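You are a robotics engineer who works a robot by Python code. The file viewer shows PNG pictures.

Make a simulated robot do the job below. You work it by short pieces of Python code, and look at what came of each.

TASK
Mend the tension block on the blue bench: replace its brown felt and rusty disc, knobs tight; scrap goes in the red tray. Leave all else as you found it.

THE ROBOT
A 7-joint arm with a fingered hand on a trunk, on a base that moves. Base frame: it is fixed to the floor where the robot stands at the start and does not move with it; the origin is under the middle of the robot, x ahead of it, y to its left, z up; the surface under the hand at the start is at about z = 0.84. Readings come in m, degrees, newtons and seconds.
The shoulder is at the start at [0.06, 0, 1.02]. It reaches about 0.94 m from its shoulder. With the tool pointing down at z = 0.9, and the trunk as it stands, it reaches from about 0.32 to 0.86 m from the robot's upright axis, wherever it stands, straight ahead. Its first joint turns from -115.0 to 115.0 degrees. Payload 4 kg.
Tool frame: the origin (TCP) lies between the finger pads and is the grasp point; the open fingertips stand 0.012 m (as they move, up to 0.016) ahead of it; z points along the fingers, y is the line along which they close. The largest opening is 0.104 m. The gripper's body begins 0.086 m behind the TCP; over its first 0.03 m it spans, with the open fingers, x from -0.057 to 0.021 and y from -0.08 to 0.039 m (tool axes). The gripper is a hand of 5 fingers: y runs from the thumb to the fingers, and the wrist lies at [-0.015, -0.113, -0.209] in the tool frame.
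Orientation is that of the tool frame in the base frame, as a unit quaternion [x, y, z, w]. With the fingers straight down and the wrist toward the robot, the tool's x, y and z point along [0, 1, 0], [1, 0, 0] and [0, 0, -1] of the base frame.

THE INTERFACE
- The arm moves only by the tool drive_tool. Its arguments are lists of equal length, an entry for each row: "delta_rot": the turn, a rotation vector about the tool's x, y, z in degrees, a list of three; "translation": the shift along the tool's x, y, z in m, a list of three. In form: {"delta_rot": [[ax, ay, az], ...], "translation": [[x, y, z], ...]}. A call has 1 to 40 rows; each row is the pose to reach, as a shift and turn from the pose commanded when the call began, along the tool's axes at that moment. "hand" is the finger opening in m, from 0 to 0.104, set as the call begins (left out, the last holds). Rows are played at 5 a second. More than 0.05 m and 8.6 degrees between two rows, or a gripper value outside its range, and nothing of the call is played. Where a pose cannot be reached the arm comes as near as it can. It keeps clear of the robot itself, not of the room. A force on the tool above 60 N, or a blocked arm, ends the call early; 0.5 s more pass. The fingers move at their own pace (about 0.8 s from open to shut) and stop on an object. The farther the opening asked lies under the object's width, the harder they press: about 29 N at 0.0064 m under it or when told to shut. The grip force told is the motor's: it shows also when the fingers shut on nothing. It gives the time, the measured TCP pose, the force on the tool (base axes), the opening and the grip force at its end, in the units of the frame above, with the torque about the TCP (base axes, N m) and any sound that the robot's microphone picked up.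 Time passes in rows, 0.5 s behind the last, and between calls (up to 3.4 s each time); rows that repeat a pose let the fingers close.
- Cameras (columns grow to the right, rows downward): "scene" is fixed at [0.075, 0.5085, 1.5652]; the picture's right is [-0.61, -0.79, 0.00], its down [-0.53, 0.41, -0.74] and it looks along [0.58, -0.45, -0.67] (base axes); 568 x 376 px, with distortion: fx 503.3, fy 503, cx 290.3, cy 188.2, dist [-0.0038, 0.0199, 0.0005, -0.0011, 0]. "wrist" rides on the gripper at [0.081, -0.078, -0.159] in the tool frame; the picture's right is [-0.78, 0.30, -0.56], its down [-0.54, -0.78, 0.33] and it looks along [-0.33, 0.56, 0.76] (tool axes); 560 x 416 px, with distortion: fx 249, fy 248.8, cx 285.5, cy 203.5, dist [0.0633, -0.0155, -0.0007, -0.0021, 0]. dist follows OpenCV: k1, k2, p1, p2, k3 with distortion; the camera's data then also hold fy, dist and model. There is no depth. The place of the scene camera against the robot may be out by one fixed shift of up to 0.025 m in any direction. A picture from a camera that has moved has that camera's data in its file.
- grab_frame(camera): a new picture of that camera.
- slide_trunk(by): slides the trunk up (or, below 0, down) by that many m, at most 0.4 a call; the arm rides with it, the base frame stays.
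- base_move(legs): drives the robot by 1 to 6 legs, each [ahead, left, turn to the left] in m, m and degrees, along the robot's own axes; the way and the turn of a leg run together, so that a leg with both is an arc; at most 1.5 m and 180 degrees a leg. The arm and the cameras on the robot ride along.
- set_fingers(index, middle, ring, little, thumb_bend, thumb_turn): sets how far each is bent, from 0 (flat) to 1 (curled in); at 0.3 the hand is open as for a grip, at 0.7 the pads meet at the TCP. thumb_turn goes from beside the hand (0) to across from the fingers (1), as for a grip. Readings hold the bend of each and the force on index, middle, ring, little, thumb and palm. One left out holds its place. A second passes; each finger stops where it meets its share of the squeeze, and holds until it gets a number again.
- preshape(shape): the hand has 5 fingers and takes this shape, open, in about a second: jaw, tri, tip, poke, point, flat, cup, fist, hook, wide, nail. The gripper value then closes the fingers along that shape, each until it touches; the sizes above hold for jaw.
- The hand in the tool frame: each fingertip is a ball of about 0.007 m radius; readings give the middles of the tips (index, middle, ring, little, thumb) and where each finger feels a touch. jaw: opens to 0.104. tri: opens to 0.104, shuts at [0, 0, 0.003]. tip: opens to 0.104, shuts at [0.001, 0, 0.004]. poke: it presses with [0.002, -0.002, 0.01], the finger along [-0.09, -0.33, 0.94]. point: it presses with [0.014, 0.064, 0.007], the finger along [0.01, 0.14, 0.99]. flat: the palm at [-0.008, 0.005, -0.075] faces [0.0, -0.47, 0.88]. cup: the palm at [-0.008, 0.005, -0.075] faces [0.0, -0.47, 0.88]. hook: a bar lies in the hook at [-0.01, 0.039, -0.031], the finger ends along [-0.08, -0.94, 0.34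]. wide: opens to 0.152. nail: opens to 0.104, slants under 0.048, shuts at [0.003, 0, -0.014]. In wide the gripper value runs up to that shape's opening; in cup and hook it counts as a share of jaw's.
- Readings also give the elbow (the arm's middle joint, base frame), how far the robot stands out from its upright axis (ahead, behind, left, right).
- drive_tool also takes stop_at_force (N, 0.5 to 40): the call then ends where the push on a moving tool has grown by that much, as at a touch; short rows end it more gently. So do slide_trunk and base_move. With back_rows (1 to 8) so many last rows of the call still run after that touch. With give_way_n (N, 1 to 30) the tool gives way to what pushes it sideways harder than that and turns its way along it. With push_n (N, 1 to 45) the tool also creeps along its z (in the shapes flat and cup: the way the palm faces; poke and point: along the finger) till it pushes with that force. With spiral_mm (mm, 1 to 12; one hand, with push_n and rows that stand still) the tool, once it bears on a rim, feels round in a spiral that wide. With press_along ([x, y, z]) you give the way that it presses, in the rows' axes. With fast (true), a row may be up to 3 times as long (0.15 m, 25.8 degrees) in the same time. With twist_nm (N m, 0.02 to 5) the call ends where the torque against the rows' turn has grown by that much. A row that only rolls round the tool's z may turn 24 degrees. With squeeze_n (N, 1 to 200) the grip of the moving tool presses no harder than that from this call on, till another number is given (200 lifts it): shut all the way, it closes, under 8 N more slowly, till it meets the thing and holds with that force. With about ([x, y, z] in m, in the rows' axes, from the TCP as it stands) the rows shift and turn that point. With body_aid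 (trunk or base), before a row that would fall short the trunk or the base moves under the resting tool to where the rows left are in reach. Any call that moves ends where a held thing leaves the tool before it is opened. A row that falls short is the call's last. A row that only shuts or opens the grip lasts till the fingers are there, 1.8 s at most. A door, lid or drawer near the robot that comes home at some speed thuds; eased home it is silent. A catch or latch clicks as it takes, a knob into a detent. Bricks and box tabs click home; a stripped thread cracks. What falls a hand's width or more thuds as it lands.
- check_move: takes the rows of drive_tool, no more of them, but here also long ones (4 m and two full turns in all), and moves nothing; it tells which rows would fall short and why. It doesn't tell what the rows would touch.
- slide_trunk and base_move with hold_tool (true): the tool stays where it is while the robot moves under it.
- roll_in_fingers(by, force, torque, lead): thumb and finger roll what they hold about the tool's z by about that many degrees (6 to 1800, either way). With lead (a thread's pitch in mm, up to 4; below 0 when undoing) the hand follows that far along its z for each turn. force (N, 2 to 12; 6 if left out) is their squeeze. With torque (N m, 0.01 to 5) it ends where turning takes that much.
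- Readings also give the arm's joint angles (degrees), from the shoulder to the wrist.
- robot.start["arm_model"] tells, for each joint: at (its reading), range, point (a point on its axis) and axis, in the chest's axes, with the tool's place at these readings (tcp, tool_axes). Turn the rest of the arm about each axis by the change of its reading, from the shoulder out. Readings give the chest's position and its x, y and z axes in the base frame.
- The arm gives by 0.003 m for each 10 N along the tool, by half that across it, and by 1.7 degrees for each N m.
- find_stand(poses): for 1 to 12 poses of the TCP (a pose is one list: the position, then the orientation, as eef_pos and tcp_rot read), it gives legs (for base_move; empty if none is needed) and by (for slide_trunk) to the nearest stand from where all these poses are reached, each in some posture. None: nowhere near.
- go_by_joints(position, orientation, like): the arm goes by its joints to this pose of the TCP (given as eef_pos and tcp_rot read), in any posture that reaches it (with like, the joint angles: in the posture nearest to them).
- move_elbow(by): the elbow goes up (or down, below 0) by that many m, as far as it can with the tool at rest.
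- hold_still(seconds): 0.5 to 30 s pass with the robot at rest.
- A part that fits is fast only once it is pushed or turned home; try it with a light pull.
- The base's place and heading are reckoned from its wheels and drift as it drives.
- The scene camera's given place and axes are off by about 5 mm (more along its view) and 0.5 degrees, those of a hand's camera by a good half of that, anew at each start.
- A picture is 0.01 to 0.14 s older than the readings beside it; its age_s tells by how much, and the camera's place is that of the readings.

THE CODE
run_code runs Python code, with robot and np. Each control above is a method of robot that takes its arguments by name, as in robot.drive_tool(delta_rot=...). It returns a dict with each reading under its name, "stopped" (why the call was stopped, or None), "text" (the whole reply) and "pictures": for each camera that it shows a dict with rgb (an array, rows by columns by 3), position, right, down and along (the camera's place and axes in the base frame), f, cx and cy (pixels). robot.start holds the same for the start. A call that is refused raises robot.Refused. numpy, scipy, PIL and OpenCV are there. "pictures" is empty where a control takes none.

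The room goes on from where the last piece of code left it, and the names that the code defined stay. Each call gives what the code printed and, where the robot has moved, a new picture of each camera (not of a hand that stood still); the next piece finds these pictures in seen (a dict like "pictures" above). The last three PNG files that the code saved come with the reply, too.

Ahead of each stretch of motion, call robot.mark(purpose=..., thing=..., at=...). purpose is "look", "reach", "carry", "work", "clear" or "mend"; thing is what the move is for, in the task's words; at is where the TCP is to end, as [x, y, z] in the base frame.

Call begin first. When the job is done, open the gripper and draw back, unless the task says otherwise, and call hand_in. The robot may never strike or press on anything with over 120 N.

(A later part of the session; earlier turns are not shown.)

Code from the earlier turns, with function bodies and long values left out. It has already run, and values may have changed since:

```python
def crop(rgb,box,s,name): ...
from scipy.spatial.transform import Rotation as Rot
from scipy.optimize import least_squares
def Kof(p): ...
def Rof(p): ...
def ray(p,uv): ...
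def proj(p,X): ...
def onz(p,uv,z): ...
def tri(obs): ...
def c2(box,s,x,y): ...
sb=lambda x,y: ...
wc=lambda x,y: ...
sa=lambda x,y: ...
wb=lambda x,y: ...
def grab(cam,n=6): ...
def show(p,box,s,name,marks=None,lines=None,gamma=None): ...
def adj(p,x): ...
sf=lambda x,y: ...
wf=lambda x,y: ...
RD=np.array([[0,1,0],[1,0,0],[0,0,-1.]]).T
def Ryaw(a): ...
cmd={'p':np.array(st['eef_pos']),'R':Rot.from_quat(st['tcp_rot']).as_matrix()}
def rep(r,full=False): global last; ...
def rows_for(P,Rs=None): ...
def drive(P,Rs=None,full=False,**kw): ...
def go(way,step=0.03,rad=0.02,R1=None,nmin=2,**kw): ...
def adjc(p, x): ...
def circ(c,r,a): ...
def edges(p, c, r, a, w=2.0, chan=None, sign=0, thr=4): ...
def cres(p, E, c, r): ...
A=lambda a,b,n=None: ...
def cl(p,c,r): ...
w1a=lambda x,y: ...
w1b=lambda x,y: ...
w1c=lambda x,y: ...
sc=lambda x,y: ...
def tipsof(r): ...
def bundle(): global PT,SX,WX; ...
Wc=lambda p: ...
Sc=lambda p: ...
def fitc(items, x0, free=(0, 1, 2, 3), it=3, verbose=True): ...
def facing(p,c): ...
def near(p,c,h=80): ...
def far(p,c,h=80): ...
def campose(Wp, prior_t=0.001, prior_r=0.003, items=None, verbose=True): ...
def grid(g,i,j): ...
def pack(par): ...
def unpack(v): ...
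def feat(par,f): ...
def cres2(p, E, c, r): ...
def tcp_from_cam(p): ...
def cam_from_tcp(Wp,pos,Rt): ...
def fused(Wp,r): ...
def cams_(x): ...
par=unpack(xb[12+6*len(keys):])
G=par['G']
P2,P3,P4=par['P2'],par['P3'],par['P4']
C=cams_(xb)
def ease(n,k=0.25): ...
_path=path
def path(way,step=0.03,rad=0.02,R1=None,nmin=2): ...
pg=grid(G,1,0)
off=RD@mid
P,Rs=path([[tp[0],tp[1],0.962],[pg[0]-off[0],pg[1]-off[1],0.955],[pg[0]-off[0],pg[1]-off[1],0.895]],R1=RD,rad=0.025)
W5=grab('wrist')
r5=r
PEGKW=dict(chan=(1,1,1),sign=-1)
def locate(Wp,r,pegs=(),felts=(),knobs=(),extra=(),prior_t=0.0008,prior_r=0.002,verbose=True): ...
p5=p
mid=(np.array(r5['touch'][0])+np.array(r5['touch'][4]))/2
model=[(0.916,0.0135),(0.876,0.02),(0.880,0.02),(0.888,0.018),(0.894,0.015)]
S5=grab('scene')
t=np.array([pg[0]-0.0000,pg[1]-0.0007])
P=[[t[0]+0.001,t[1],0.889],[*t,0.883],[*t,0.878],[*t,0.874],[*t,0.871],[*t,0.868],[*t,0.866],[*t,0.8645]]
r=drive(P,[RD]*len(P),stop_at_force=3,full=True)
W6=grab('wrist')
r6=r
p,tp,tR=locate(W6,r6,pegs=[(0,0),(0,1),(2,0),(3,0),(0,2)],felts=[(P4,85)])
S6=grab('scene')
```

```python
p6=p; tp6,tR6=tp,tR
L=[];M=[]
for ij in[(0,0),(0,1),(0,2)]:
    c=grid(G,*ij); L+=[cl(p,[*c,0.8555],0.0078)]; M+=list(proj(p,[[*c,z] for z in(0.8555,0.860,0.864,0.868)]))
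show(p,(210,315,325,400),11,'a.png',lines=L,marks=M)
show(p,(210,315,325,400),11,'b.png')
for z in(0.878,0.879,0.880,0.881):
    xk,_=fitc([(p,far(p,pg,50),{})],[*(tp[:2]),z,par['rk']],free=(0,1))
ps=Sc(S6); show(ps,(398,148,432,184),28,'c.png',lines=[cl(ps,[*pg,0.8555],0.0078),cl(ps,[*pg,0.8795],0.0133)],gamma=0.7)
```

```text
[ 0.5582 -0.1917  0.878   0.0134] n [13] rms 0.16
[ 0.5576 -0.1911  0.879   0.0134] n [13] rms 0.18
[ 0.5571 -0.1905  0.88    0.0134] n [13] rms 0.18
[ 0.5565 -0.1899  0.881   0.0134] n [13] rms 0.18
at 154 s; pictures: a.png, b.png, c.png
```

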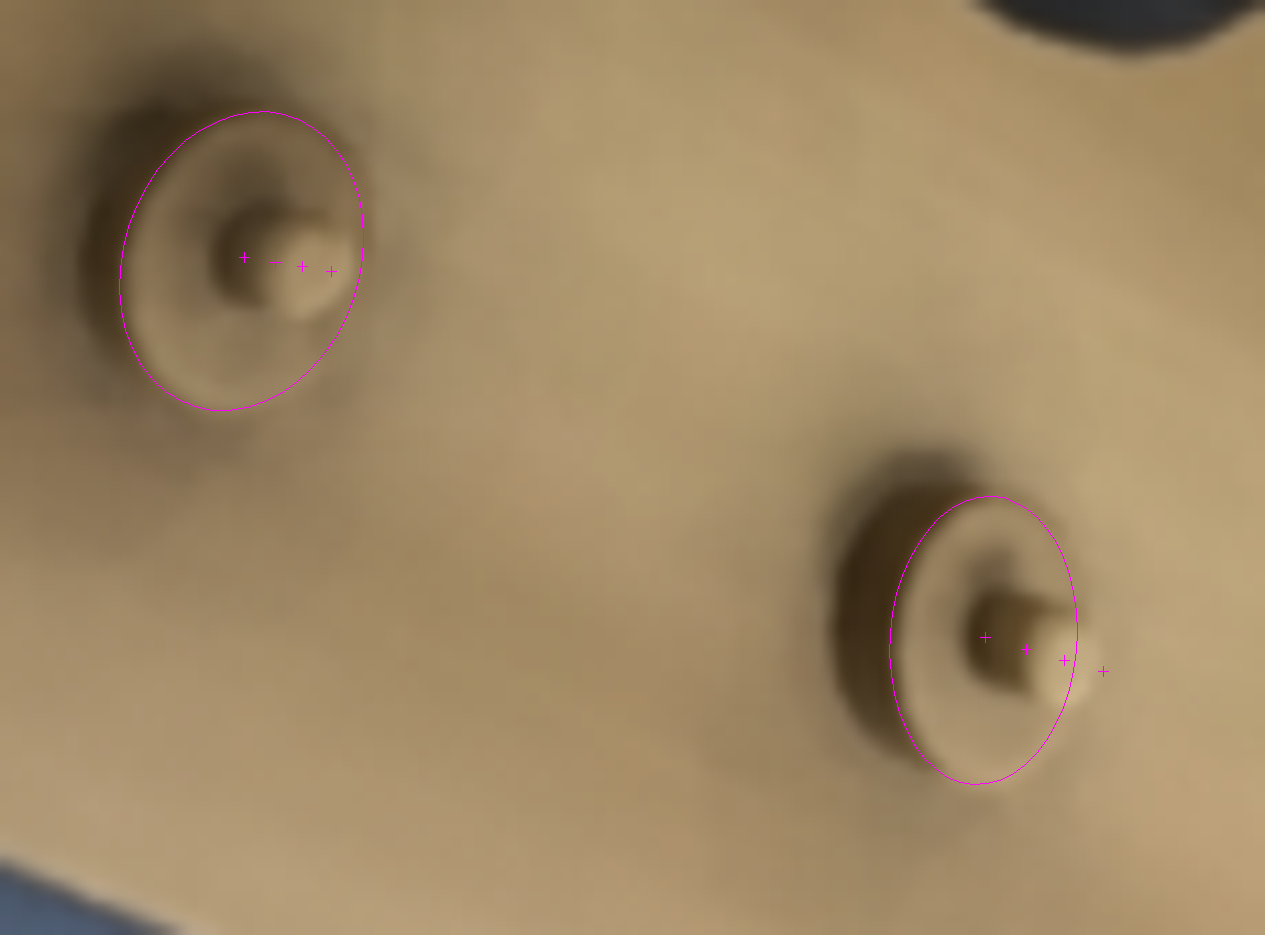

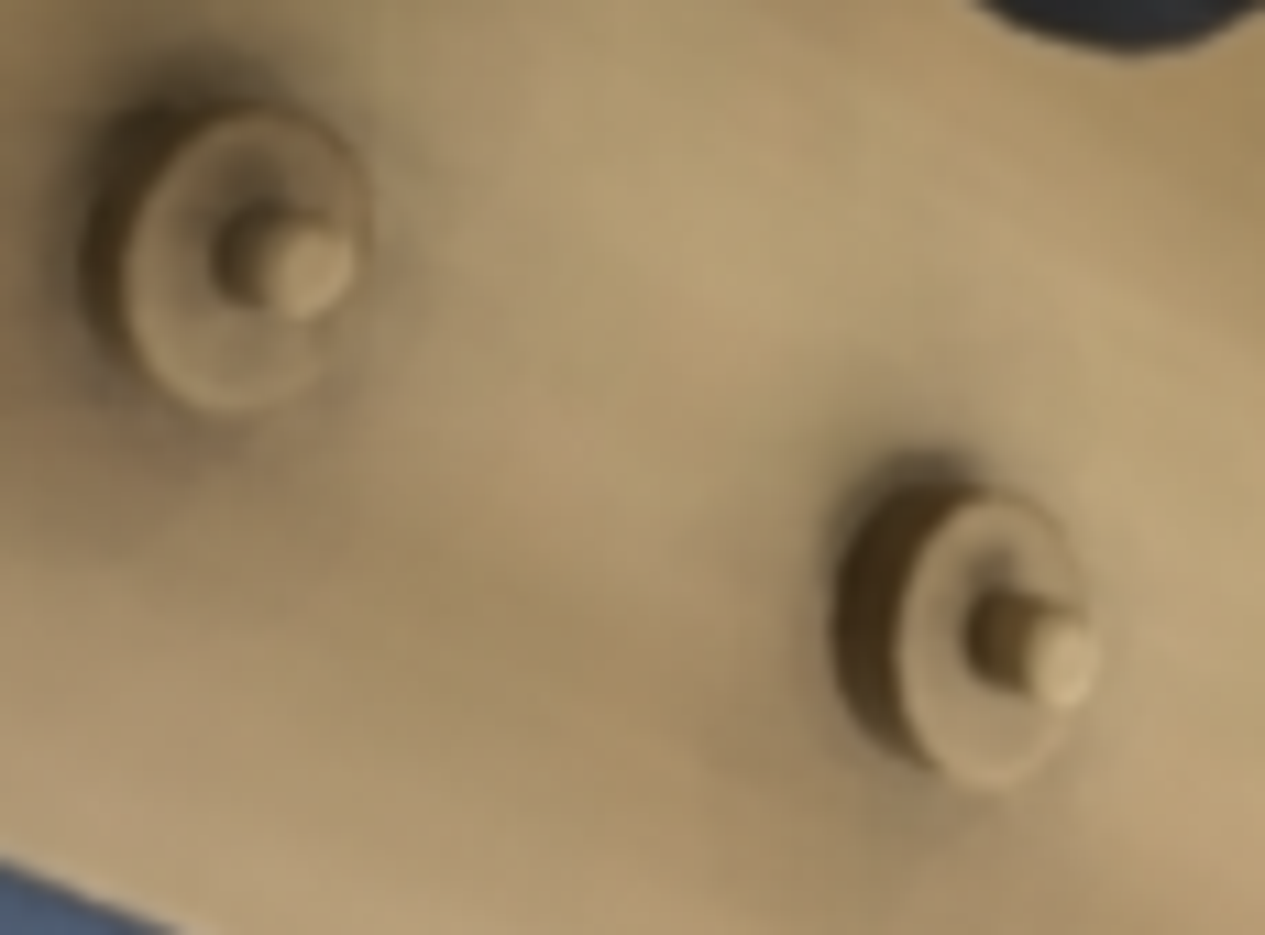

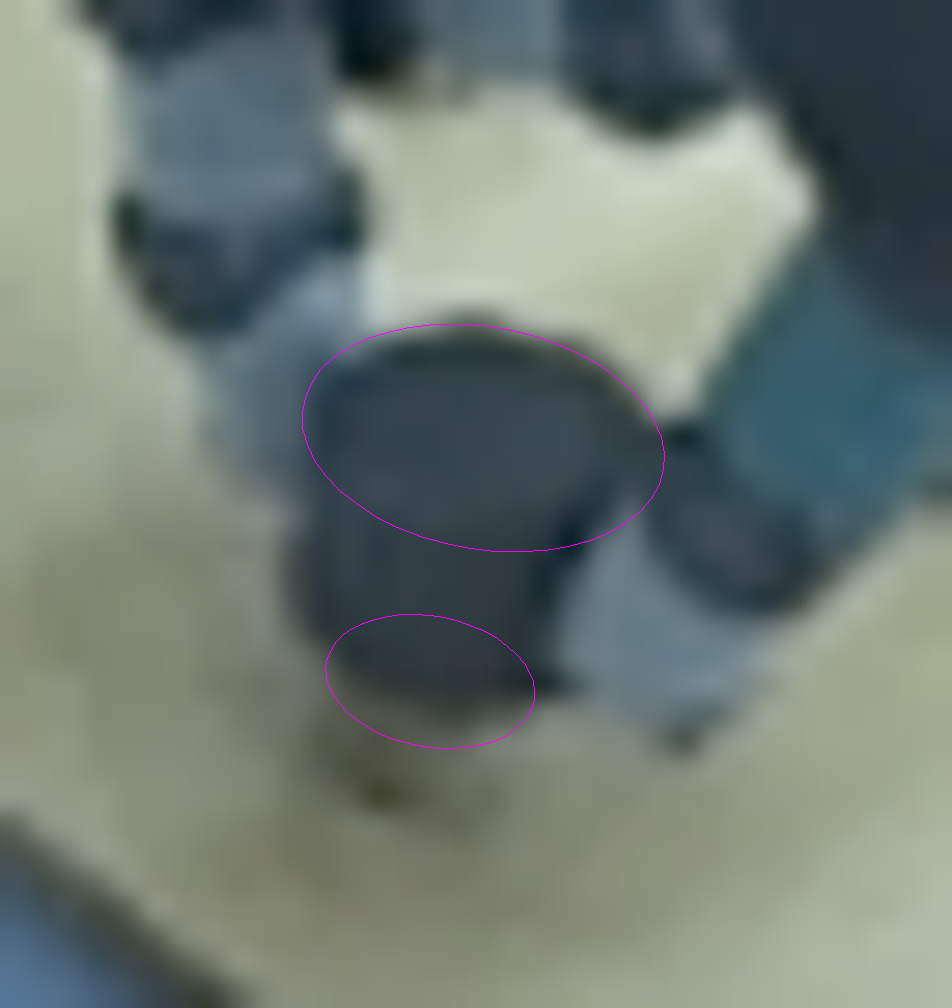

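```python
cmd['p']=tp6.copy(); cmd['R']=RD.copy()
r=drive([cmd['p']]*5,push_n=5,spiral_mm=3,full=True)
W7=grab('wrist'); r7=r
p,tp,tR=locate(W7,r7,pegs=[(0,0),(0,1),(2,0),(3,0),(0,2)],felts=[(P4,85)])
show(p,(225,195,325,305),9,'a.png',lines=[cl(p,[*pg,0.855+0.0155],par['rk']),cl(p,[*pg,0.855],0.013)],gamma=0.7)
S7=grab('scene'); show(Sc(S7),(385,125,455,185),14,'b.png',gamma=0.8)
```

```text
t 171.9 stop: None pos [0.5577, -0.1928, 0.865] d_cmd(mm) [ 0.2 -1.7 -9.3] rot_err [-0.08 -0.24  0.08] F [2.1, 2.6, 2.0] T [-0.02, -0.05, 0.0] w 0.0167 g 29.1
   ff [28.4, 0.0, 0.1, 0.0, 26.2, 0.1] idx [-0.0002, 0.016, 0.0037] th [0.0024, -0.0167, 0.0033] {'mean force': [0.29, 0.62, 2.92], 'touch': [[0.0007, 0.0132, 0.0041], None, None, None, [0.0014, -0.0128, 0.0026]], "joints allow a turn about the tool's z of": [210.0, -170.0], 'the tool went since the first touch': [0.0002, -0.0011, -0.0001]}
time_s: 171.9
eef_pos: [0.5577, -0.1928, 0.865]
tcp_rot: [0.707, 0.708, 0.001, 0.002]
contact_force: [2.1, 2.6, 2.0]
mean force: [0.29, 0.62, 2.92]
torque: [-0.02, -0.05, 0.0]
width: 0.0167
grasp_force: 29.1
shape: tip
bend: [0.63, 1.0, 1.0, 1.0, 0.63, 1.0]
finger forces: [28.4, 0.0, 0.1, 0.0, 26.2, 0.1]
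fingertips: [[-0.0002, 0.016, 0.0037], [-0.0076, -0.003, -0.0589], [-0.0261, -0.0053, -0.0661], [-0.0375, -0.0061, -0.0709], [0.0024, -0.0167, 0.0033]]
touch: [[0.0007, 0.0132, 0.0041], -, -, -, [0.0014, -0.0128, 0.0026]]
joint angles: [47.5, 33.3, 24.5, 102.5, 19.6, 14.5, -48.3]
elbow: [0.1888, -0.1415, 1.3111]
joints allow a turn about the tool's z of: [210.0, -170.0]
the tool went since the first touch: [0.0002, -0.0011, -0.0001]
trunk travel left (down, up): [-0.598, 0.392]
robot x, y, heading: [-0.0011, 0.0012, 0.1]
stands out: [0.6, 0.276, 0.276, 0.276]
chest position: [0.001, -0.0005, 1.0179]
chest axes: [[1.0, 0.0002, -0.0014], [-0.0002, 1.0, -0.0001], [0.0014, 0.0001, 1.0]]
corr [ 0.0003 -0.0005  0.001   0.002  -0.0003  0.0004] rms px 0.2 | tcp [ 0.5581 -0.1927  0.8661] tilt [ 0.07 -0.27  0.09] | minus cmd mm [ 0.7 -1.6 -8.3]
at 172 s; pictures: scene, wrist, a.png, b.png
```

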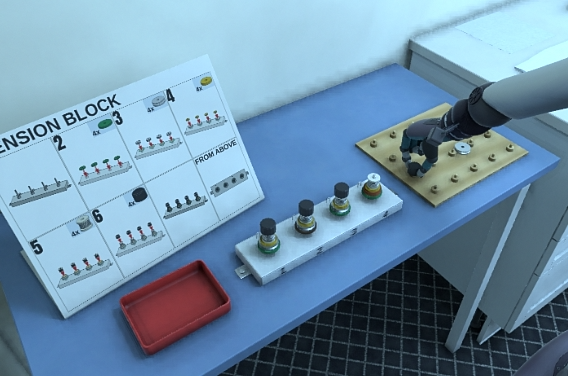

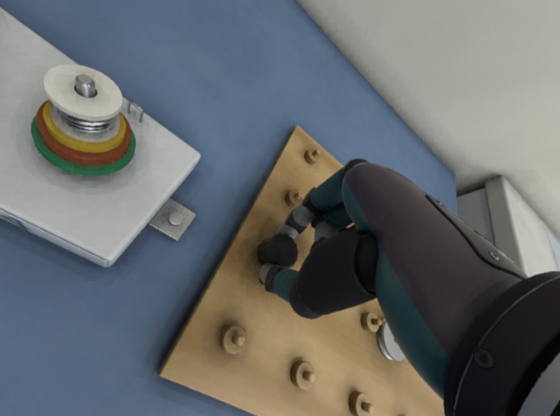

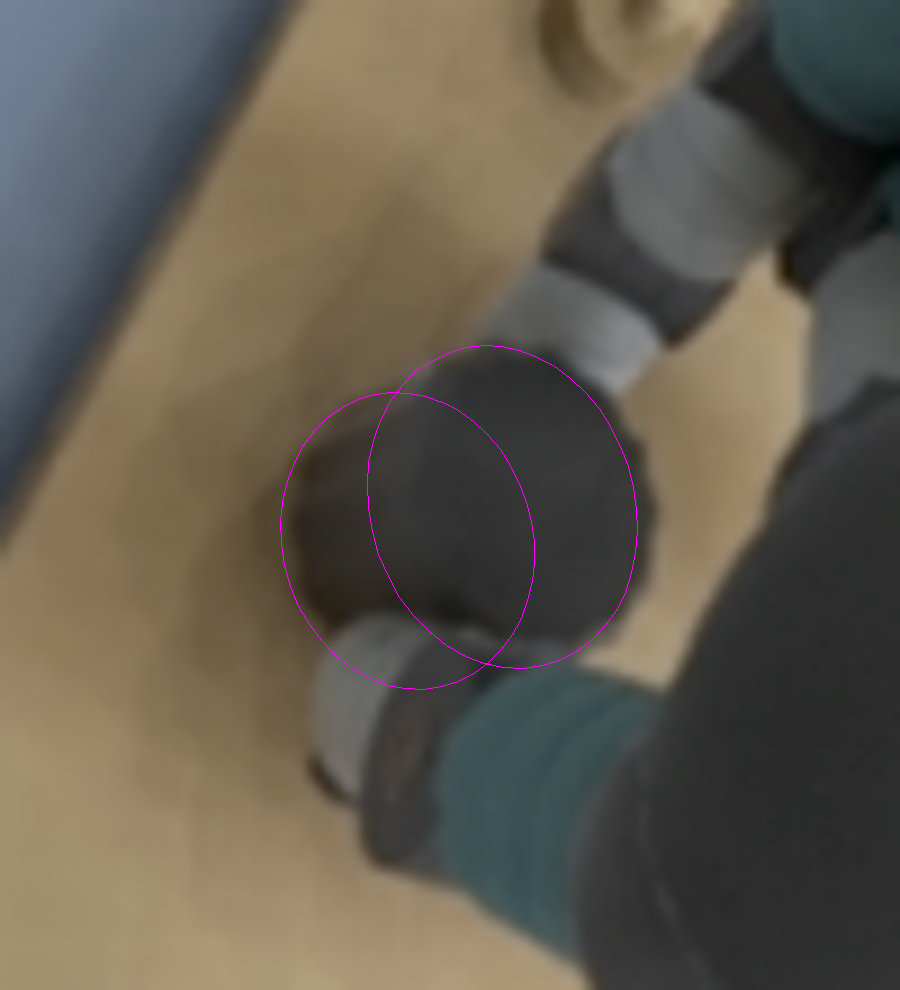

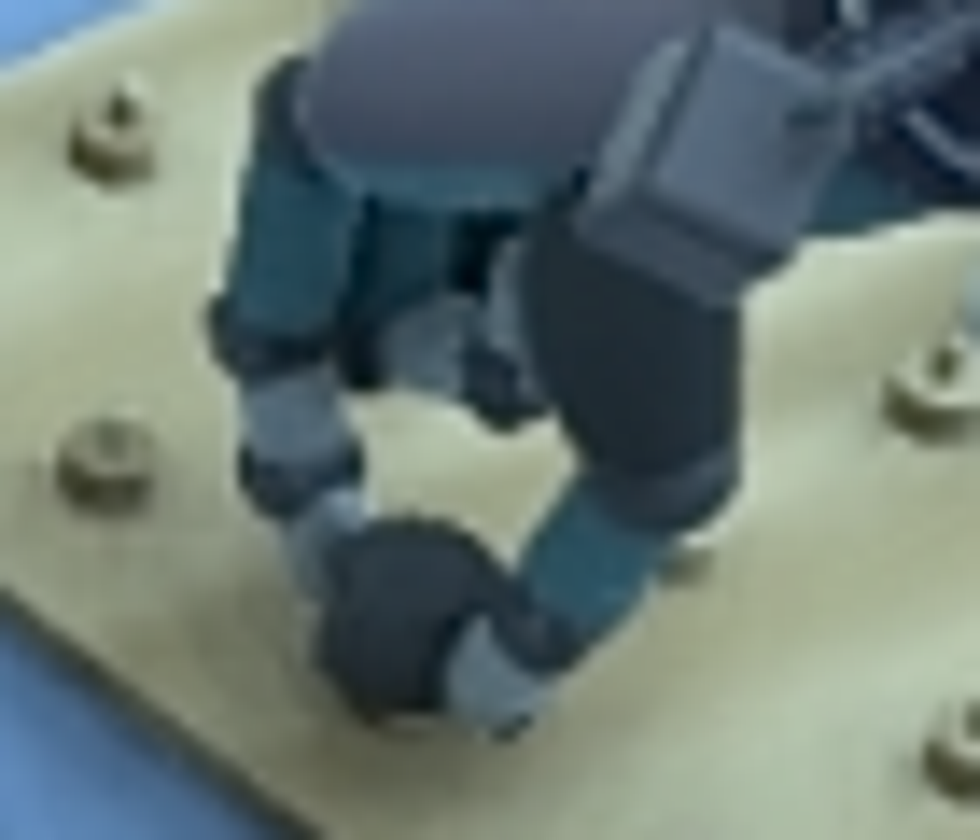

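```python
p7=p; tp7,tR7=tp,tR
ps=Sc(S7); p4_=C[4]
V=[p5,p6,p7]
print('spring top'); x,_=fitc([(q,far(q,P4,100),dict(w=2.5)) for q in V]+[(ps,A(0,360),{})],[*P4,0.916,0.012])
x,_=fitc([(q,far(q,P4,100),dict(w=2.5)) for q in V],[*P4,0.916,0.012],free=(2,3))
YK=dict(chan=(0.5,0.5,-1),sign=1,w=2.5)
print('spring bottom'); x,_=fitc([(q,near(q,P4,85),YK) for q in V+[ps,p4_]],[*P4,0.898,0.012],free=(2,3))
print('yellow bottom'); x,_=fitc([(q,near(q,P4,80),dict(chan=(0,1,0),sign=-1,w=2.5)) for q in V+[ps,p4_]],[*P4,0.892,0.015],free=(2,3))
print('disc bottom'); x,_=fitc([(q,near(q,P4,75),dict(chan=(-1,1,0),sign=1,w=2.5)) for q in V+[ps,p4_]],[*P4,0.882,0.017],free=(2,3))
print('felt bottom'); x,_=fitc([(q,near(q,P4,75),dict(w=2)) for q in V+[ps,p4_]],[*P4,0.876,0.02],free=(2,3))
show(p7,(20,55,150,185),9,'a.png',gamma=0.8)
show(p6,(345,300,420,375),14,'b.png',gamma=0.8)
```

```text
spring top
[ 0.5527 -0.0595  0.9155  0.0121] n [26, 25, 26, 46] rms 0.22
[ 0.5526 -0.0594  0.9157  0.012 ] n [26, 25, 25] rms 0.33
spring bottom
[ 0.5526 -0.0594  0.8952  0.012 ] n [22, 22, 22, 22, 22] rms 0.31
yellow bottom
[ 0.5526 -0.0594  0.8901  0.0144] n [21, 21, 20, 19, 21] rms 0.29
disc bottom
[ 0.5526 -0.0594  0.8813  0.0172] n [19, 19, 19, 19, 19] rms 0.2
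felt bottom
[ 0.5526 -0.0594  0.8761  0.0199] n [19, 19, 18, 19, 19] rms 0.21
at 172 s; pictures: a.png, b.png
```

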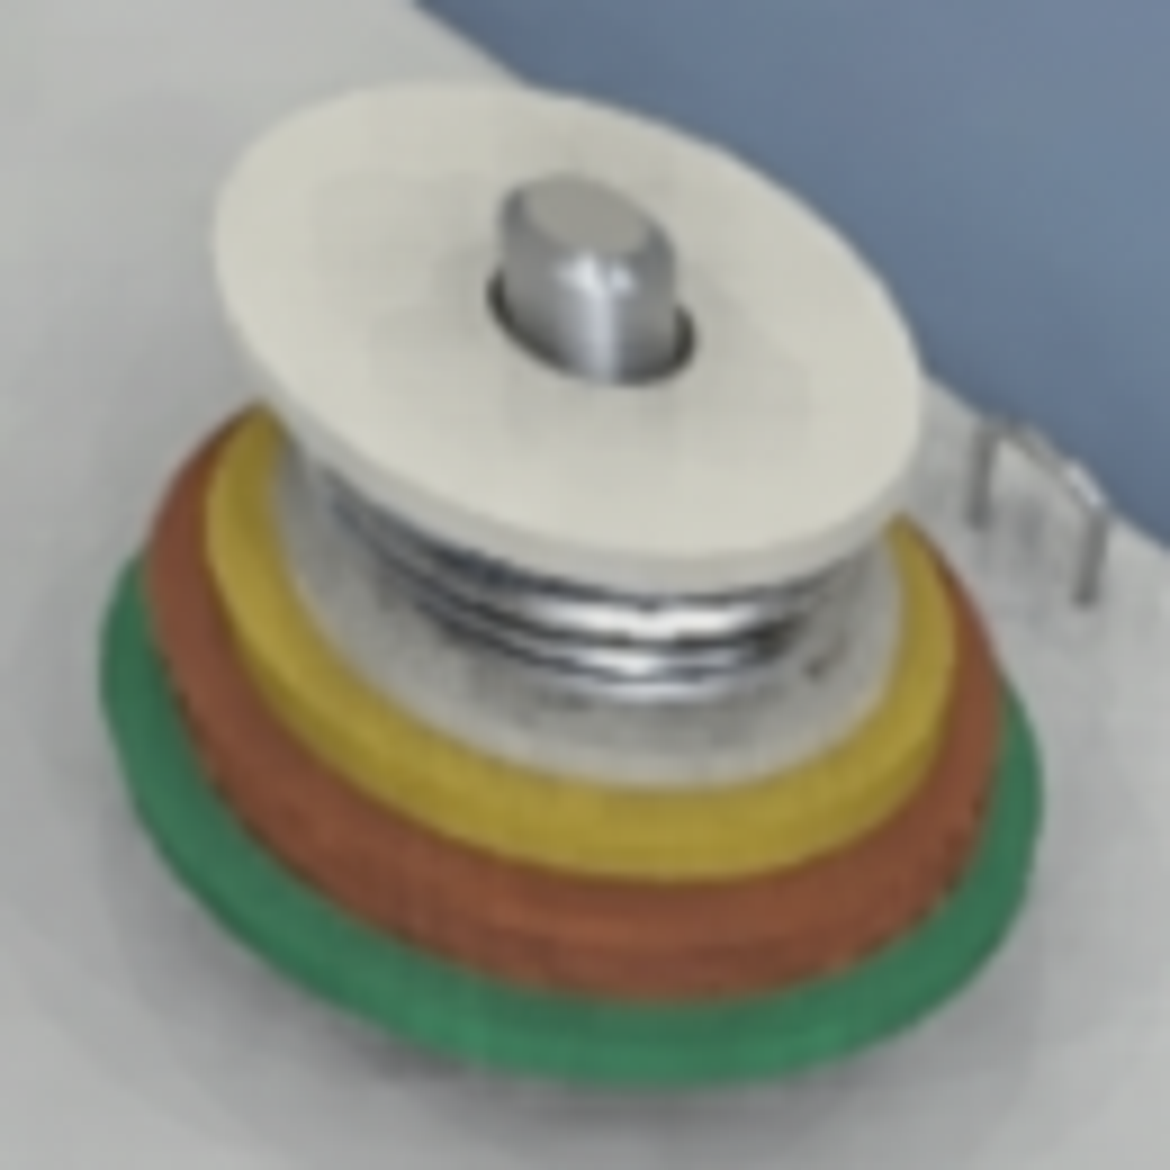

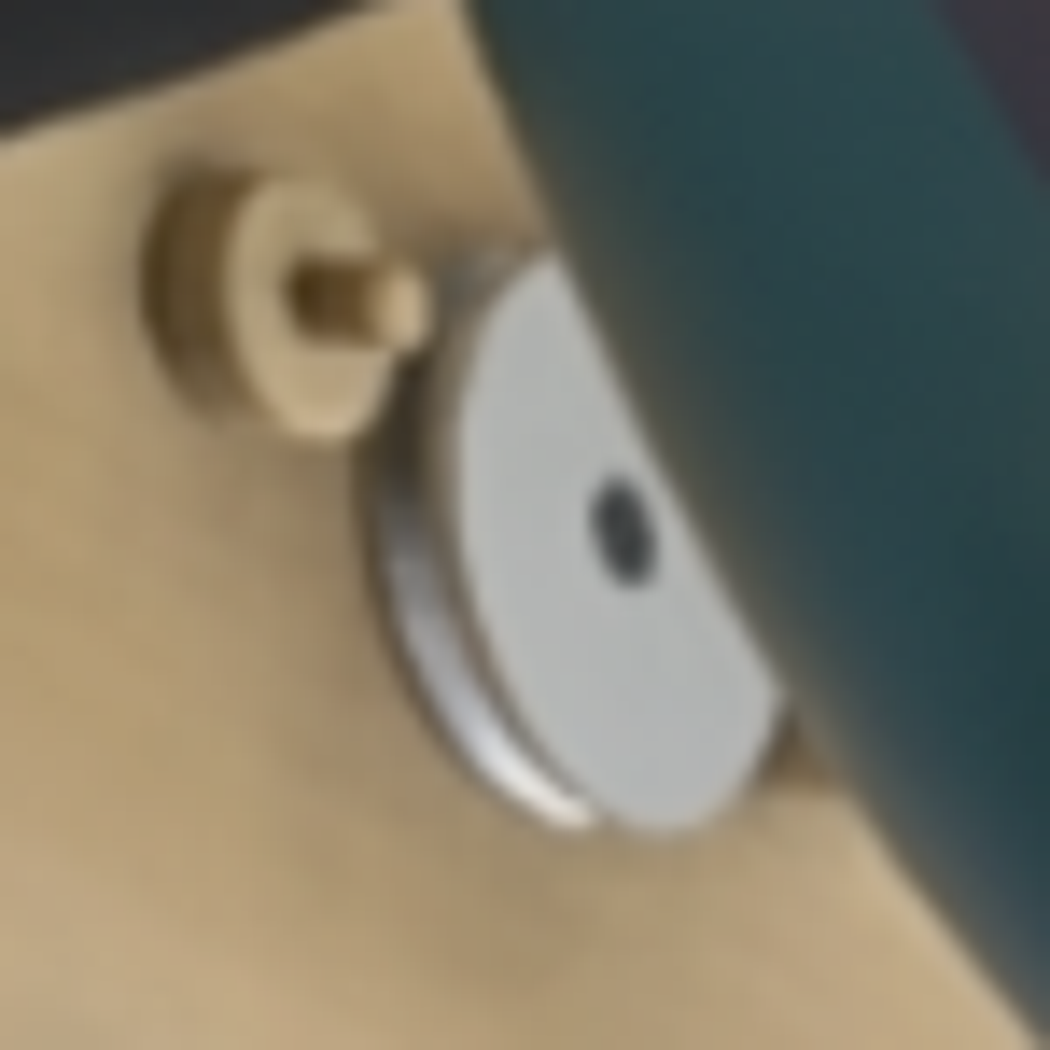

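```python
def rebase(tp,tR=None,dz=0): cmd['p']=np.array(tp)+[0,0,dz]; cmd['R']=(RD if tR is None else tR).copy()
def let_go(open_,up,purpose_thing,hold=1,**kw):
    c=cmd['p'].copy(); robot.mark(purpose='clear',thing=purpose_thing,at=[float(c[0]),float(c[1]),float(c[2]+up)])
    P=[c]*hold+[c+[0,0,up*u] for u in(0.15,0.5,1.0)]
    return drive(P,hand=open_,**kw)
def leave_to(open_,way,step=0.03,rad=0.025,hold=1,R1=RD,**kw):
    P,Rs=path(way,step,rad,R1); P=[cmd['p'].copy()]*hold+P; Rs=[cmd['R']]*hold+Rs
    return drive(P,Rs,hand=open_,**kw)
rebase(tp7,tR7,-0.0008)
robot.mark(purpose='reach',thing='spring of post 4',at=[float(P4[0]),float(P4[1]),0.9105])
r=leave_to(0.04,[[tp7[0],tp7[1],0.935],[P4[0],P4[1]-0.0005,0.945],[P4[0],P4[1]-0.0005,0.9105]],hold=2)
W8=grab('wrist'); r8=r
KN=[P2,P3]
p,tp,tR=locate(W8,r8,pegs=[(0,0),(0,1)],felts=[(P2,80),(P3,80),(P4,60)],knobs=KN)
show(p,(215,195,325,305),9,'a.png',marks=proj(p,tp+np.array(r['fingertips'])[[0,4]]@tR.T),gamma=0.7)
S8=grab('scene'); show(Sc(S8),(345,135,435,215),12,'b.png',gamma=0.8)
```

```text
t 176.9 stop: None pos [0.5514, -0.059, 0.9106] d_cmd(mm) [-1.2  0.9  0.1] rot_err [-0.08 -0.24  0.08] F [0.1, 0.3, 0.7] T [0.01, 0.0, 0.0] w 0.04 g 0.2
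   ff [0.0, 0.0, 0.1, 0.0, 0.0, 0.0] idx [-0.0004, 0.0268, 0.0037] th [0.0008, -0.0279, 0.0037] {"joints allow a turn about the tool's z of": [200.0, -190.0]}
corr [-0.0002  0.0003 -0.0015  0.0002  0.0005 -0.    ] rms px 0.31 | tcp [ 0.5518 -0.0592  0.9088] tilt [-0.02 -0.16  0.02] | minus cmd mm [-0.8  0.7 -1.7]
at 177 s; pictures: scene, wrist, a.png, b.png
```

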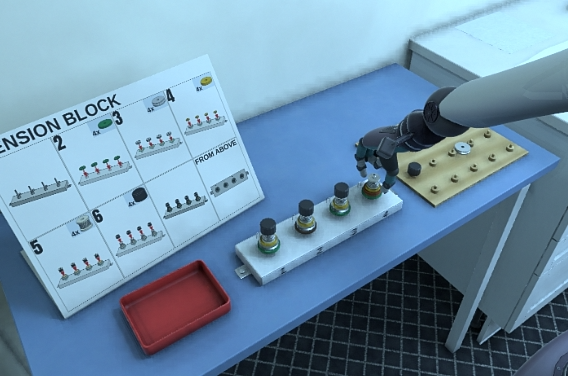

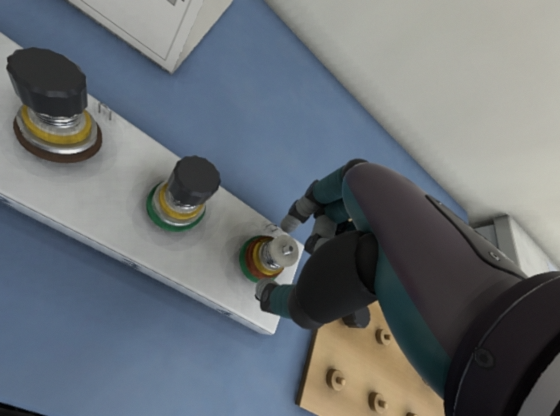

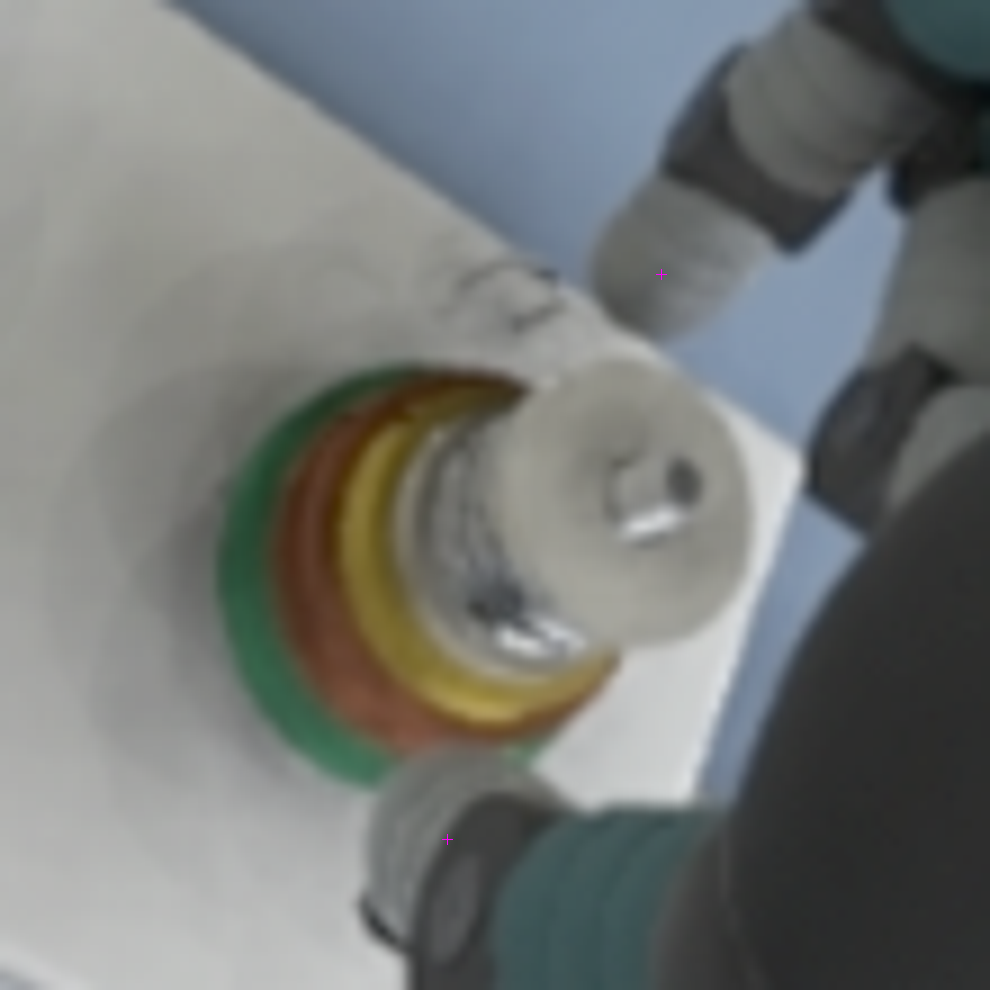

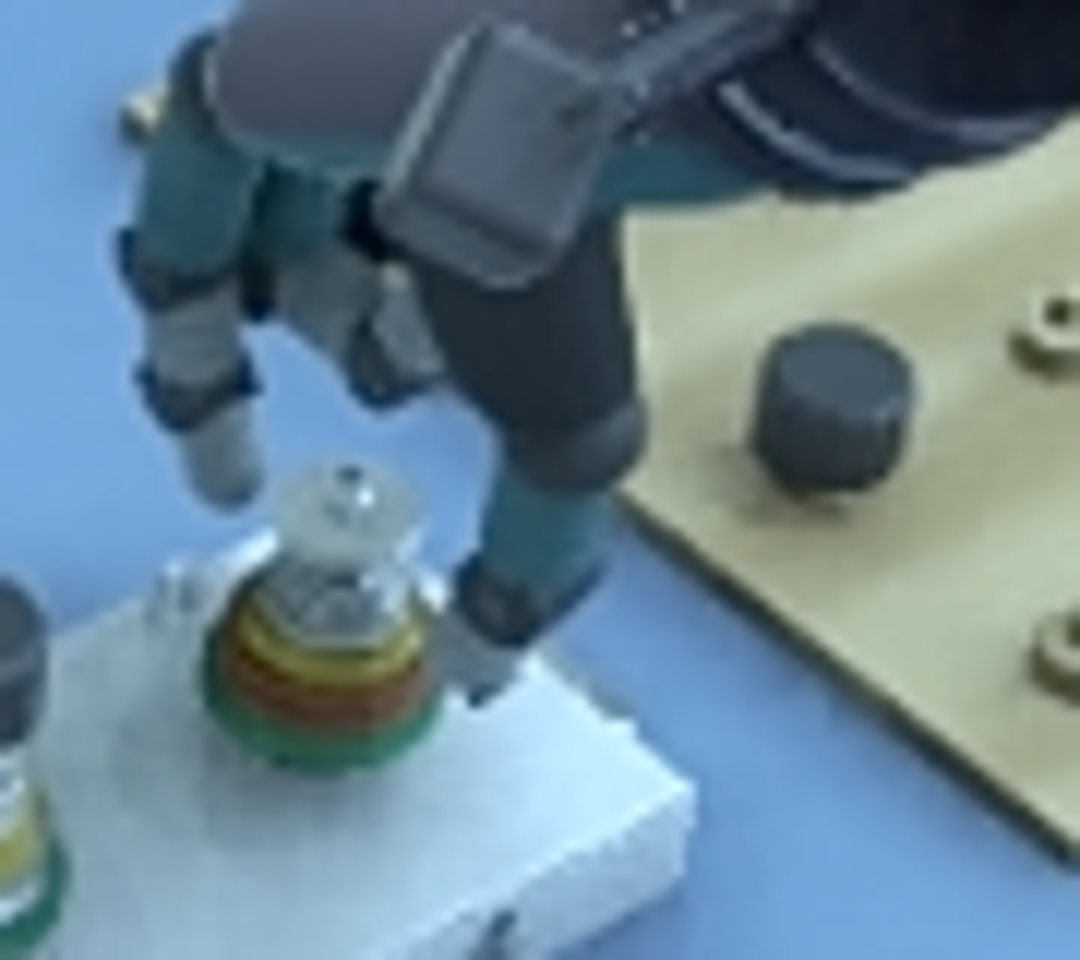

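```python
rebase((tp+np.array([tp[0],tp[1],r8['eef_pos'][2]]))/2,tR)
PIN=np.array([-0.0004,0.0005])   # pinch centre from the TCP, base x,y
t=[*(P4-PIN),0.9100]
r=drive([t]*3,[RD]*3,hand=0.0,squeeze_n=10,full=True)
W9=grab('wrist'); r9=r
p,tp,tR=locate(W9,r9,pegs=[(0,0),(0,1)],felts=[(P2,80),(P3,80),(P4,60)],knobs=KN)
x,_=fitc([(p,far(p,P4,55),{})],[*P4,0.9157,0.012],free=(0,1))
show(p,(215,195,325,305),9,'a.png',gamma=0.7)
```

```text
t 178.1 stop: None pos [0.5534, -0.0595, 0.9109] d_cmd(mm) [0.4 0.4 0.9] rot_err [-0.08 -0.24  0.08] F [0.8, -0.3, -0.4] T [0.0, -0.02, -0.01] w 0.0163 g 10.6
   ff [3.3, 0.0, 0.0, 0.0, 1.8, 0.0] idx [-0.0003, 0.0152, 0.005] th [-0.0003, -0.019, 0.0022] {'mean force': [0.55, 0.19, 0.21], 'touch': [[0.0001, 0.0101, 0.0047], None, None, None, [0.0003, -0.0119, 0.0028]], "joints allow a turn about the tool's z of": [200.0, -190.0]}
time_s: 178.1
eef_pos: [0.5534, -0.0595, 0.9109]
tcp_rot: [0.707, 0.708, 0.001, 0.002]
contact_force: [0.8, -0.3, -0.4]
mean force: [0.55, 0.19, 0.21]
torque: [0.0, -0.02, -0.01]
width: 0.0163
grasp_force: 10.6
shape: tip
bend: [0.62, 0.93, 0.95, 0.96, 0.62, 1.0]
finger forces: [3.3, 0.0, 0.0, 0.0, 1.8, 0.0]
fingertips: [[-0.0003, 0.0152, 0.005], [-0.0089, -0.0039, -0.0477], [-0.0256, -0.0066, -0.055], [-0.0355, -0.0079, -0.0617], [-0.0003, -0.019, 0.0022]]
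touch: [[0.0001, 0.0101, 0.0047], -, -, -, [0.0003, -0.0119, 0.0028]]
joint angles: [22.9, 20.3, 13.6, 110.6, 10.0, 13.2, -20.7]
elbow: [0.1719, -0.0463, 1.3497]
joints allow a turn about the tool's z of: [200.0, -190.0]
trunk travel left (down, up): [-0.598, 0.392]
robot x, y, heading: [-0.0011, 0.0012, 0.1]
stands out: [0.595, 0.276, 0.276, 0.276]
chest position: [0.0008, -0.0003, 1.0179]
chest axes: [[1.0, 0.0, -0.0013], [0.0, 1.0, -0.0003], [0.0013, 0.0003, 1.0]]
corr [ 0.     -0.0006 -0.0009  0.0004  0.0003 -0.0011] rms px 0.29 | tcp [ 0.5534 -0.0604  0.9095] tilt [-0.03 -0.2   0.02] | minus cmd mm [ 0.4 -0.5 -0.5]
[ 0.5516 -0.059   0.9157  0.012 ] n [14] rms 0.33
at 178 s; pictures: scene, wrist, a.png
```

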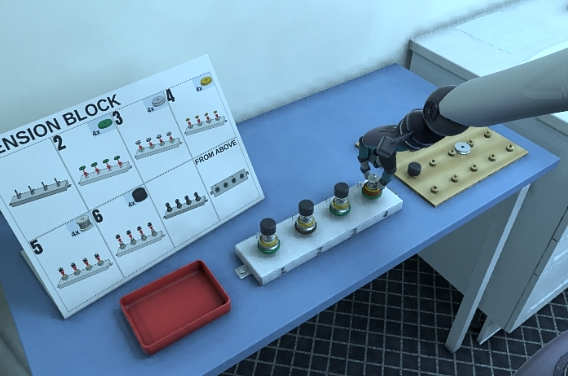

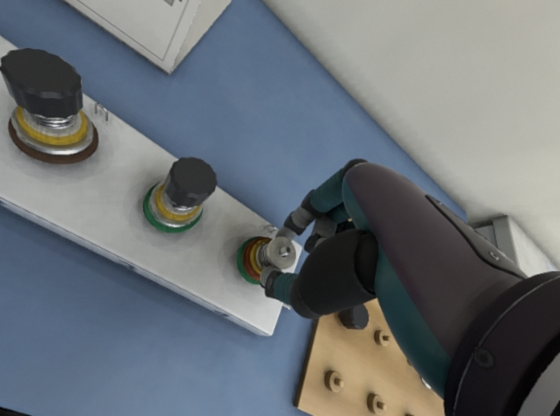

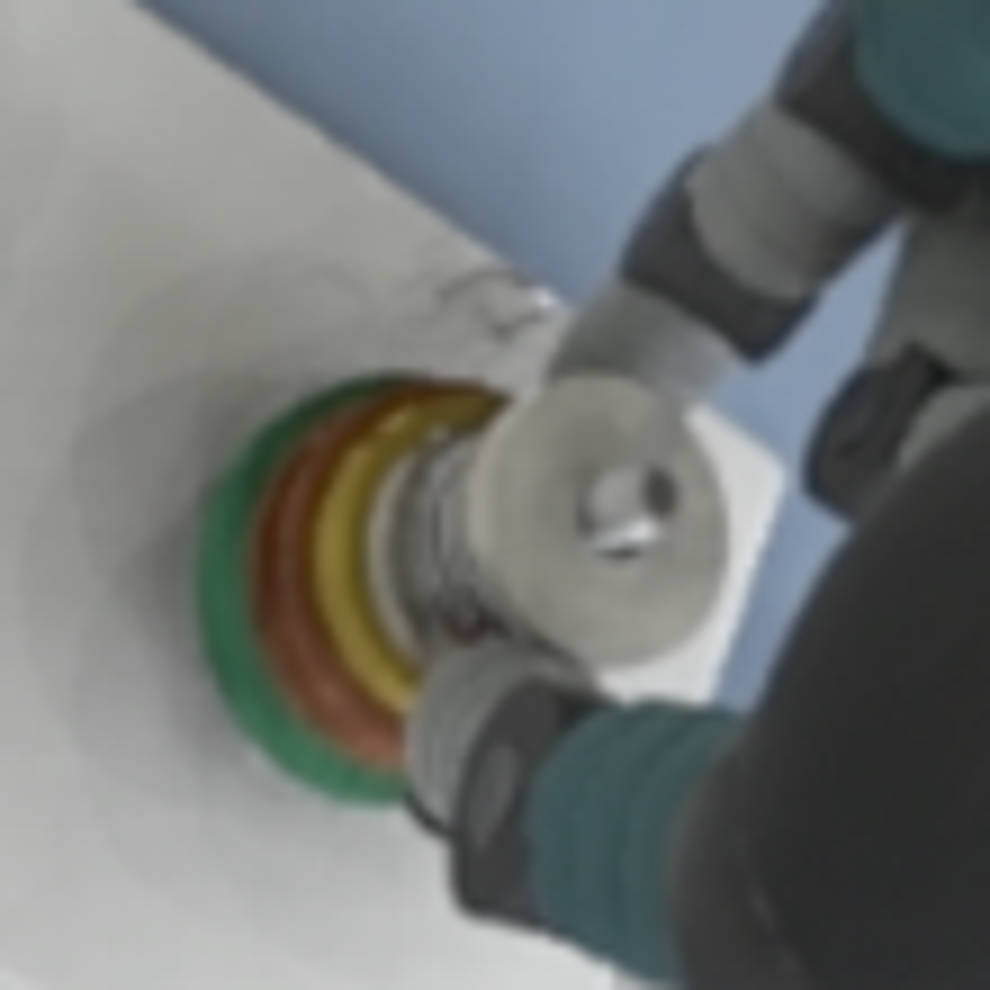

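```python
def lift_carry(zlift,way,lift_step=0.008,step=0.03,rad=0.025,R1=None,**kw):
    c=cmd['p'].copy(); n=int(np.ceil((zlift-c[2])/lift_step)); P0=[[c[0],c[1],c[2]+0.002]]+[[c[0],c[1],z] for z in np.linspace(c[2]+0.002,zlift,n+1)[1:]]
    cmd['p']=np.array(P0[-1]); P,Rs=path(way,step,rad,R1); cmd['p']=c
    # keep the lift's pace into the carry
    return drive(P0+P,None if Rs is None else [cmd['R']]*len(P0)+Rs,**kw)
def inhand(p,tp,tR,r,rad_,ztop_guess,arc,kw={},ytool=None):
    # centre of a held part's circle: on the line of sight, where the pinch's middle says
    T=r['touch']; mid=(np.array(T[0])+np.array(T[4]))/2; tips_=(np.array(r['fingertips'][0])+np.array(r['fingertips'][4]))/2
    out=[]
    for dz in(-0.001,0.001):
        x,_=fitc([(p,arc,kw)],[*(tp+tR@mid)[:2],ztop_guess+dz,rad_],free=(0,1),verbose=False); out.append(tR.T@(x[:3]-tp))
    a,b=out; print('touch mid',mid,'tips mid',tips_)
    for u in(-0.5,0,0.5,1,1.5): q=a+(b-a)*u; print('   tool',q,'base',tp+tR@q)
pg=grid(G,0,0)
robot.mark(purpose='carry',thing='spring of post 4',at=[float(pg[0]),float(pg[1]),0.870])
t=pg-PIN
r=lift_carry(0.942,[[cmd['p'][0],cmd['p'][1],0.955],[*t,0.945],[*t,0.893]])
W10=grab('wrist'); r10=r
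p,tp,tR=locate(W10,r10,pegs=[(2,0),(3,0),(0,1),(0,2),(0,3)],felts=[(P4,85)])
inhand(p,tp,tR,r,0.012,tp[2]+0.006,far(p,tp,55))
print(pg)
show(p,(215,195,325,305),9,'a.png',lines=[cl(p,[*pg,par['zc']],par['rc'])],gamma=0.7)
```

```text
t 181.6 stop: None pos [0.4936, -0.1895, 0.8934] d_cmd(mm) [-2.3 -1.6  0.4] rot_err [-0.08  0.24 -0.16] F [0.9, -0.3, -0.8] T [-0.01, -0.01, 0.02] w 0.0166 g 10.1
   ff [9.6, 0.1, 0.1, 0.0, 9.5, 0.0] idx [0.0004, 0.0142, 0.0041] th [0.0002, -0.0178, 0.0035] {'touch': [[0.0011, 0.009, 0.0036], None, None, None, [0.0002, -0.0133, 0.0028]], "joints allow a turn about the tool's z of": [220.0, -180.0]}
corr [ 0.0002  0.     -0.0006  0.0005 -0.0004  0.0013] rms px 0.14 | tcp [ 0.4946 -0.1892  0.893 ] tilt [-0.04  0.22 -0.06] | minus cmd mm [-1.2 -1.3  0. ]
touch mid [ 0.0007 -0.0022  0.0032] tips mid [ 0.0003 -0.0018  0.0038]
   tool [-0.     -0.0009 -0.004 ] base [ 0.4937 -0.1892  0.897 ]
   tool [ 0.0006 -0.0015 -0.005 ] base [ 0.4931 -0.1886  0.898 ]
   tool [ 0.0011 -0.002  -0.006 ] base [ 0.4926 -0.188   0.899 ]
   tool [ 0.0017 -0.0026 -0.007 ] base [ 0.492  -0.1874  0.9   ]
   tool [ 0.0023 -0.0031 -0.008 ] base [ 0.4915 -0.1869  0.901 ]
[ 0.4955 -0.1874]
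at 182 s; pictures: scene, wrist, a.png
```

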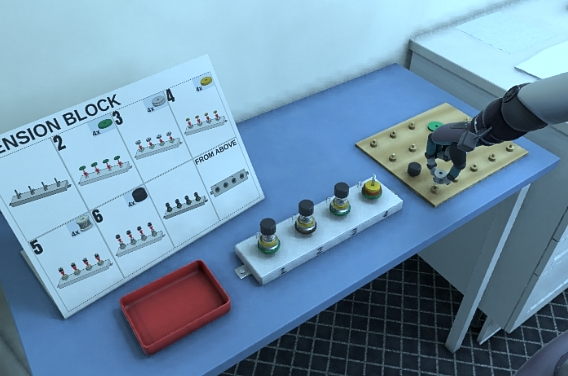

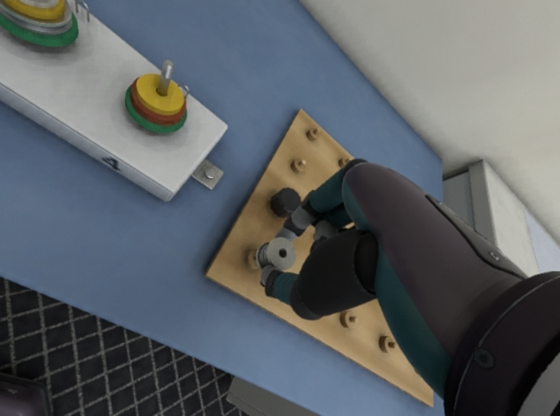

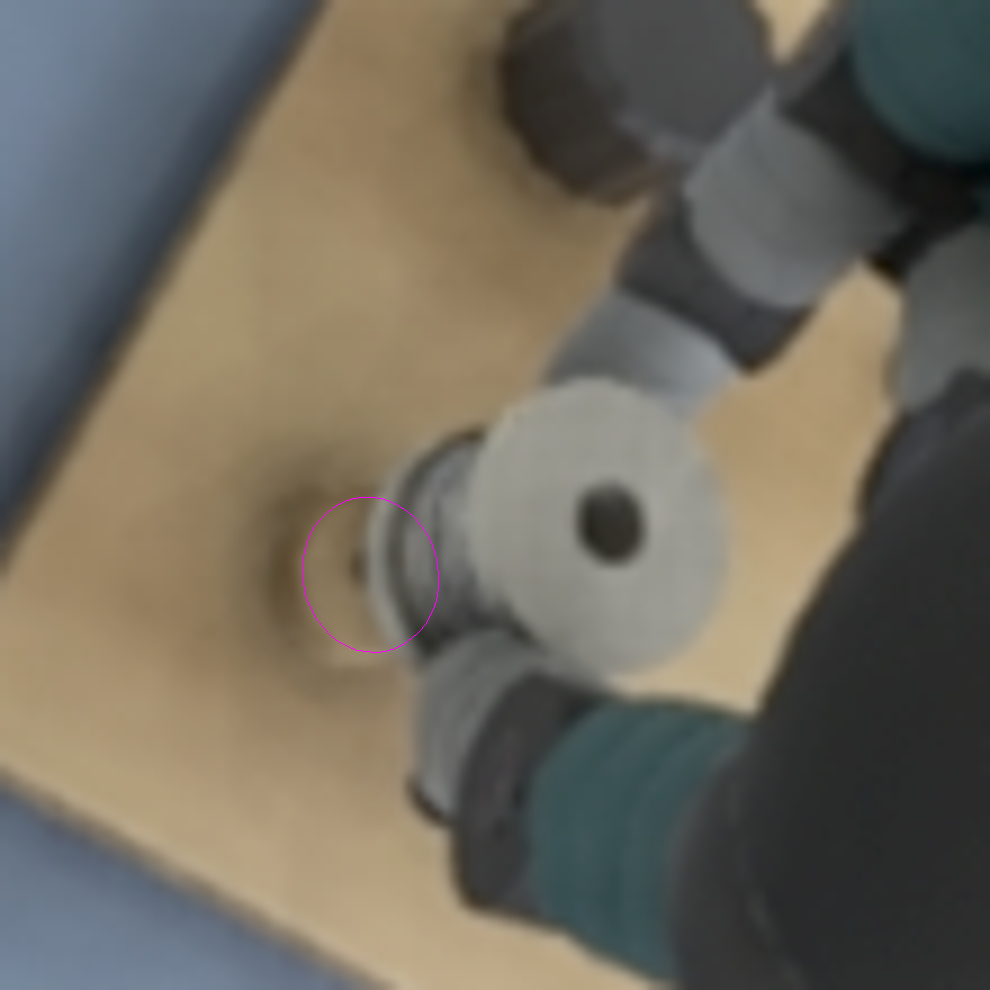

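```python
xh,_=fitc([(p,A(0,360),dict(w=1.5))],[0.4926,-0.188,0.899,0.0035],free=(0,1,3))
xb_,_=fitc([(p,near(p,tp,45),dict(w=1.5,chan=(0,0,1),sign=-1))],[0.4926,-0.188,0.899-0.0205,0.012],free=(0,1))
offs=np.array([0.4926,-0.1880])-tp[:2]
rebase(tp,tR); t=pg-offs
P=[[t[0]-0.0005,t[1],0.888],[*t,0.883],[*t,0.879],[*t,0.876],[*t,0.873],[*t,0.871],[*t,0.8695]]
r=drive(P,[RD]*len(P),stop_at_force=5)
W11=grab('wrist'); r11=r
p,tp,tR=locate(W11,r11,pegs=[(2,0),(3,0),(0,1),(0,2)],felts=[(P4,85)])
xh,_=fitc([(p,A(0,360),dict(w=1.5))],[*pg,0.876,0.0035],free=(0,1,3))
show(p,(215,195,325,305),9,'a.png',lines=[cl(p,[*pg,0.876],0.012)],gamma=0.7)
show(p,(90,10,200,130),9,'b.png')
```

```text
[ 0.4925 -0.188   0.899   0.0033] n [46] rms 0.08
[ 0.4923 -0.1881  0.8785  0.012 ] n [10] rms 0.46
t 183.5 stop: None pos [0.4972, -0.1872, 0.8717] d_cmd(mm) [-0.3  1.4  2.2] rot_err [-0.08  0.24  0.  ] F [0.2, -0.2, 0.7] T [-0.02, 0.0, 0.04] w 0.0155 g 9.7
   ff [9.1, 0.0, 0.1, 0.1, 9.4, 0.0] idx [0.0023, 0.0146, 0.0057] th [0.0002, -0.0178, 0.0035] {'touch': [[0.002, 0.009, 0.0045], None, None, None, [0.0006, -0.0127, 0.0035]], "joints allow a turn about the tool's z of": [220.0, -180.0]}
corr [ 0.0005 -0.0006 -0.0004 -0.0003 -0.0005 -0.0005] rms px 0.18 | tcp [ 0.498  -0.1888  0.8705] tilt [-0.07  0.26 -0.03] | minus cmd mm [ 0.6 -0.2  1. ]
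[ 0.4964 -0.1875  0.876   0.0033] n [46] rms 0.04
at 183 s; pictures: scene, wrist, a.png, b.png
```

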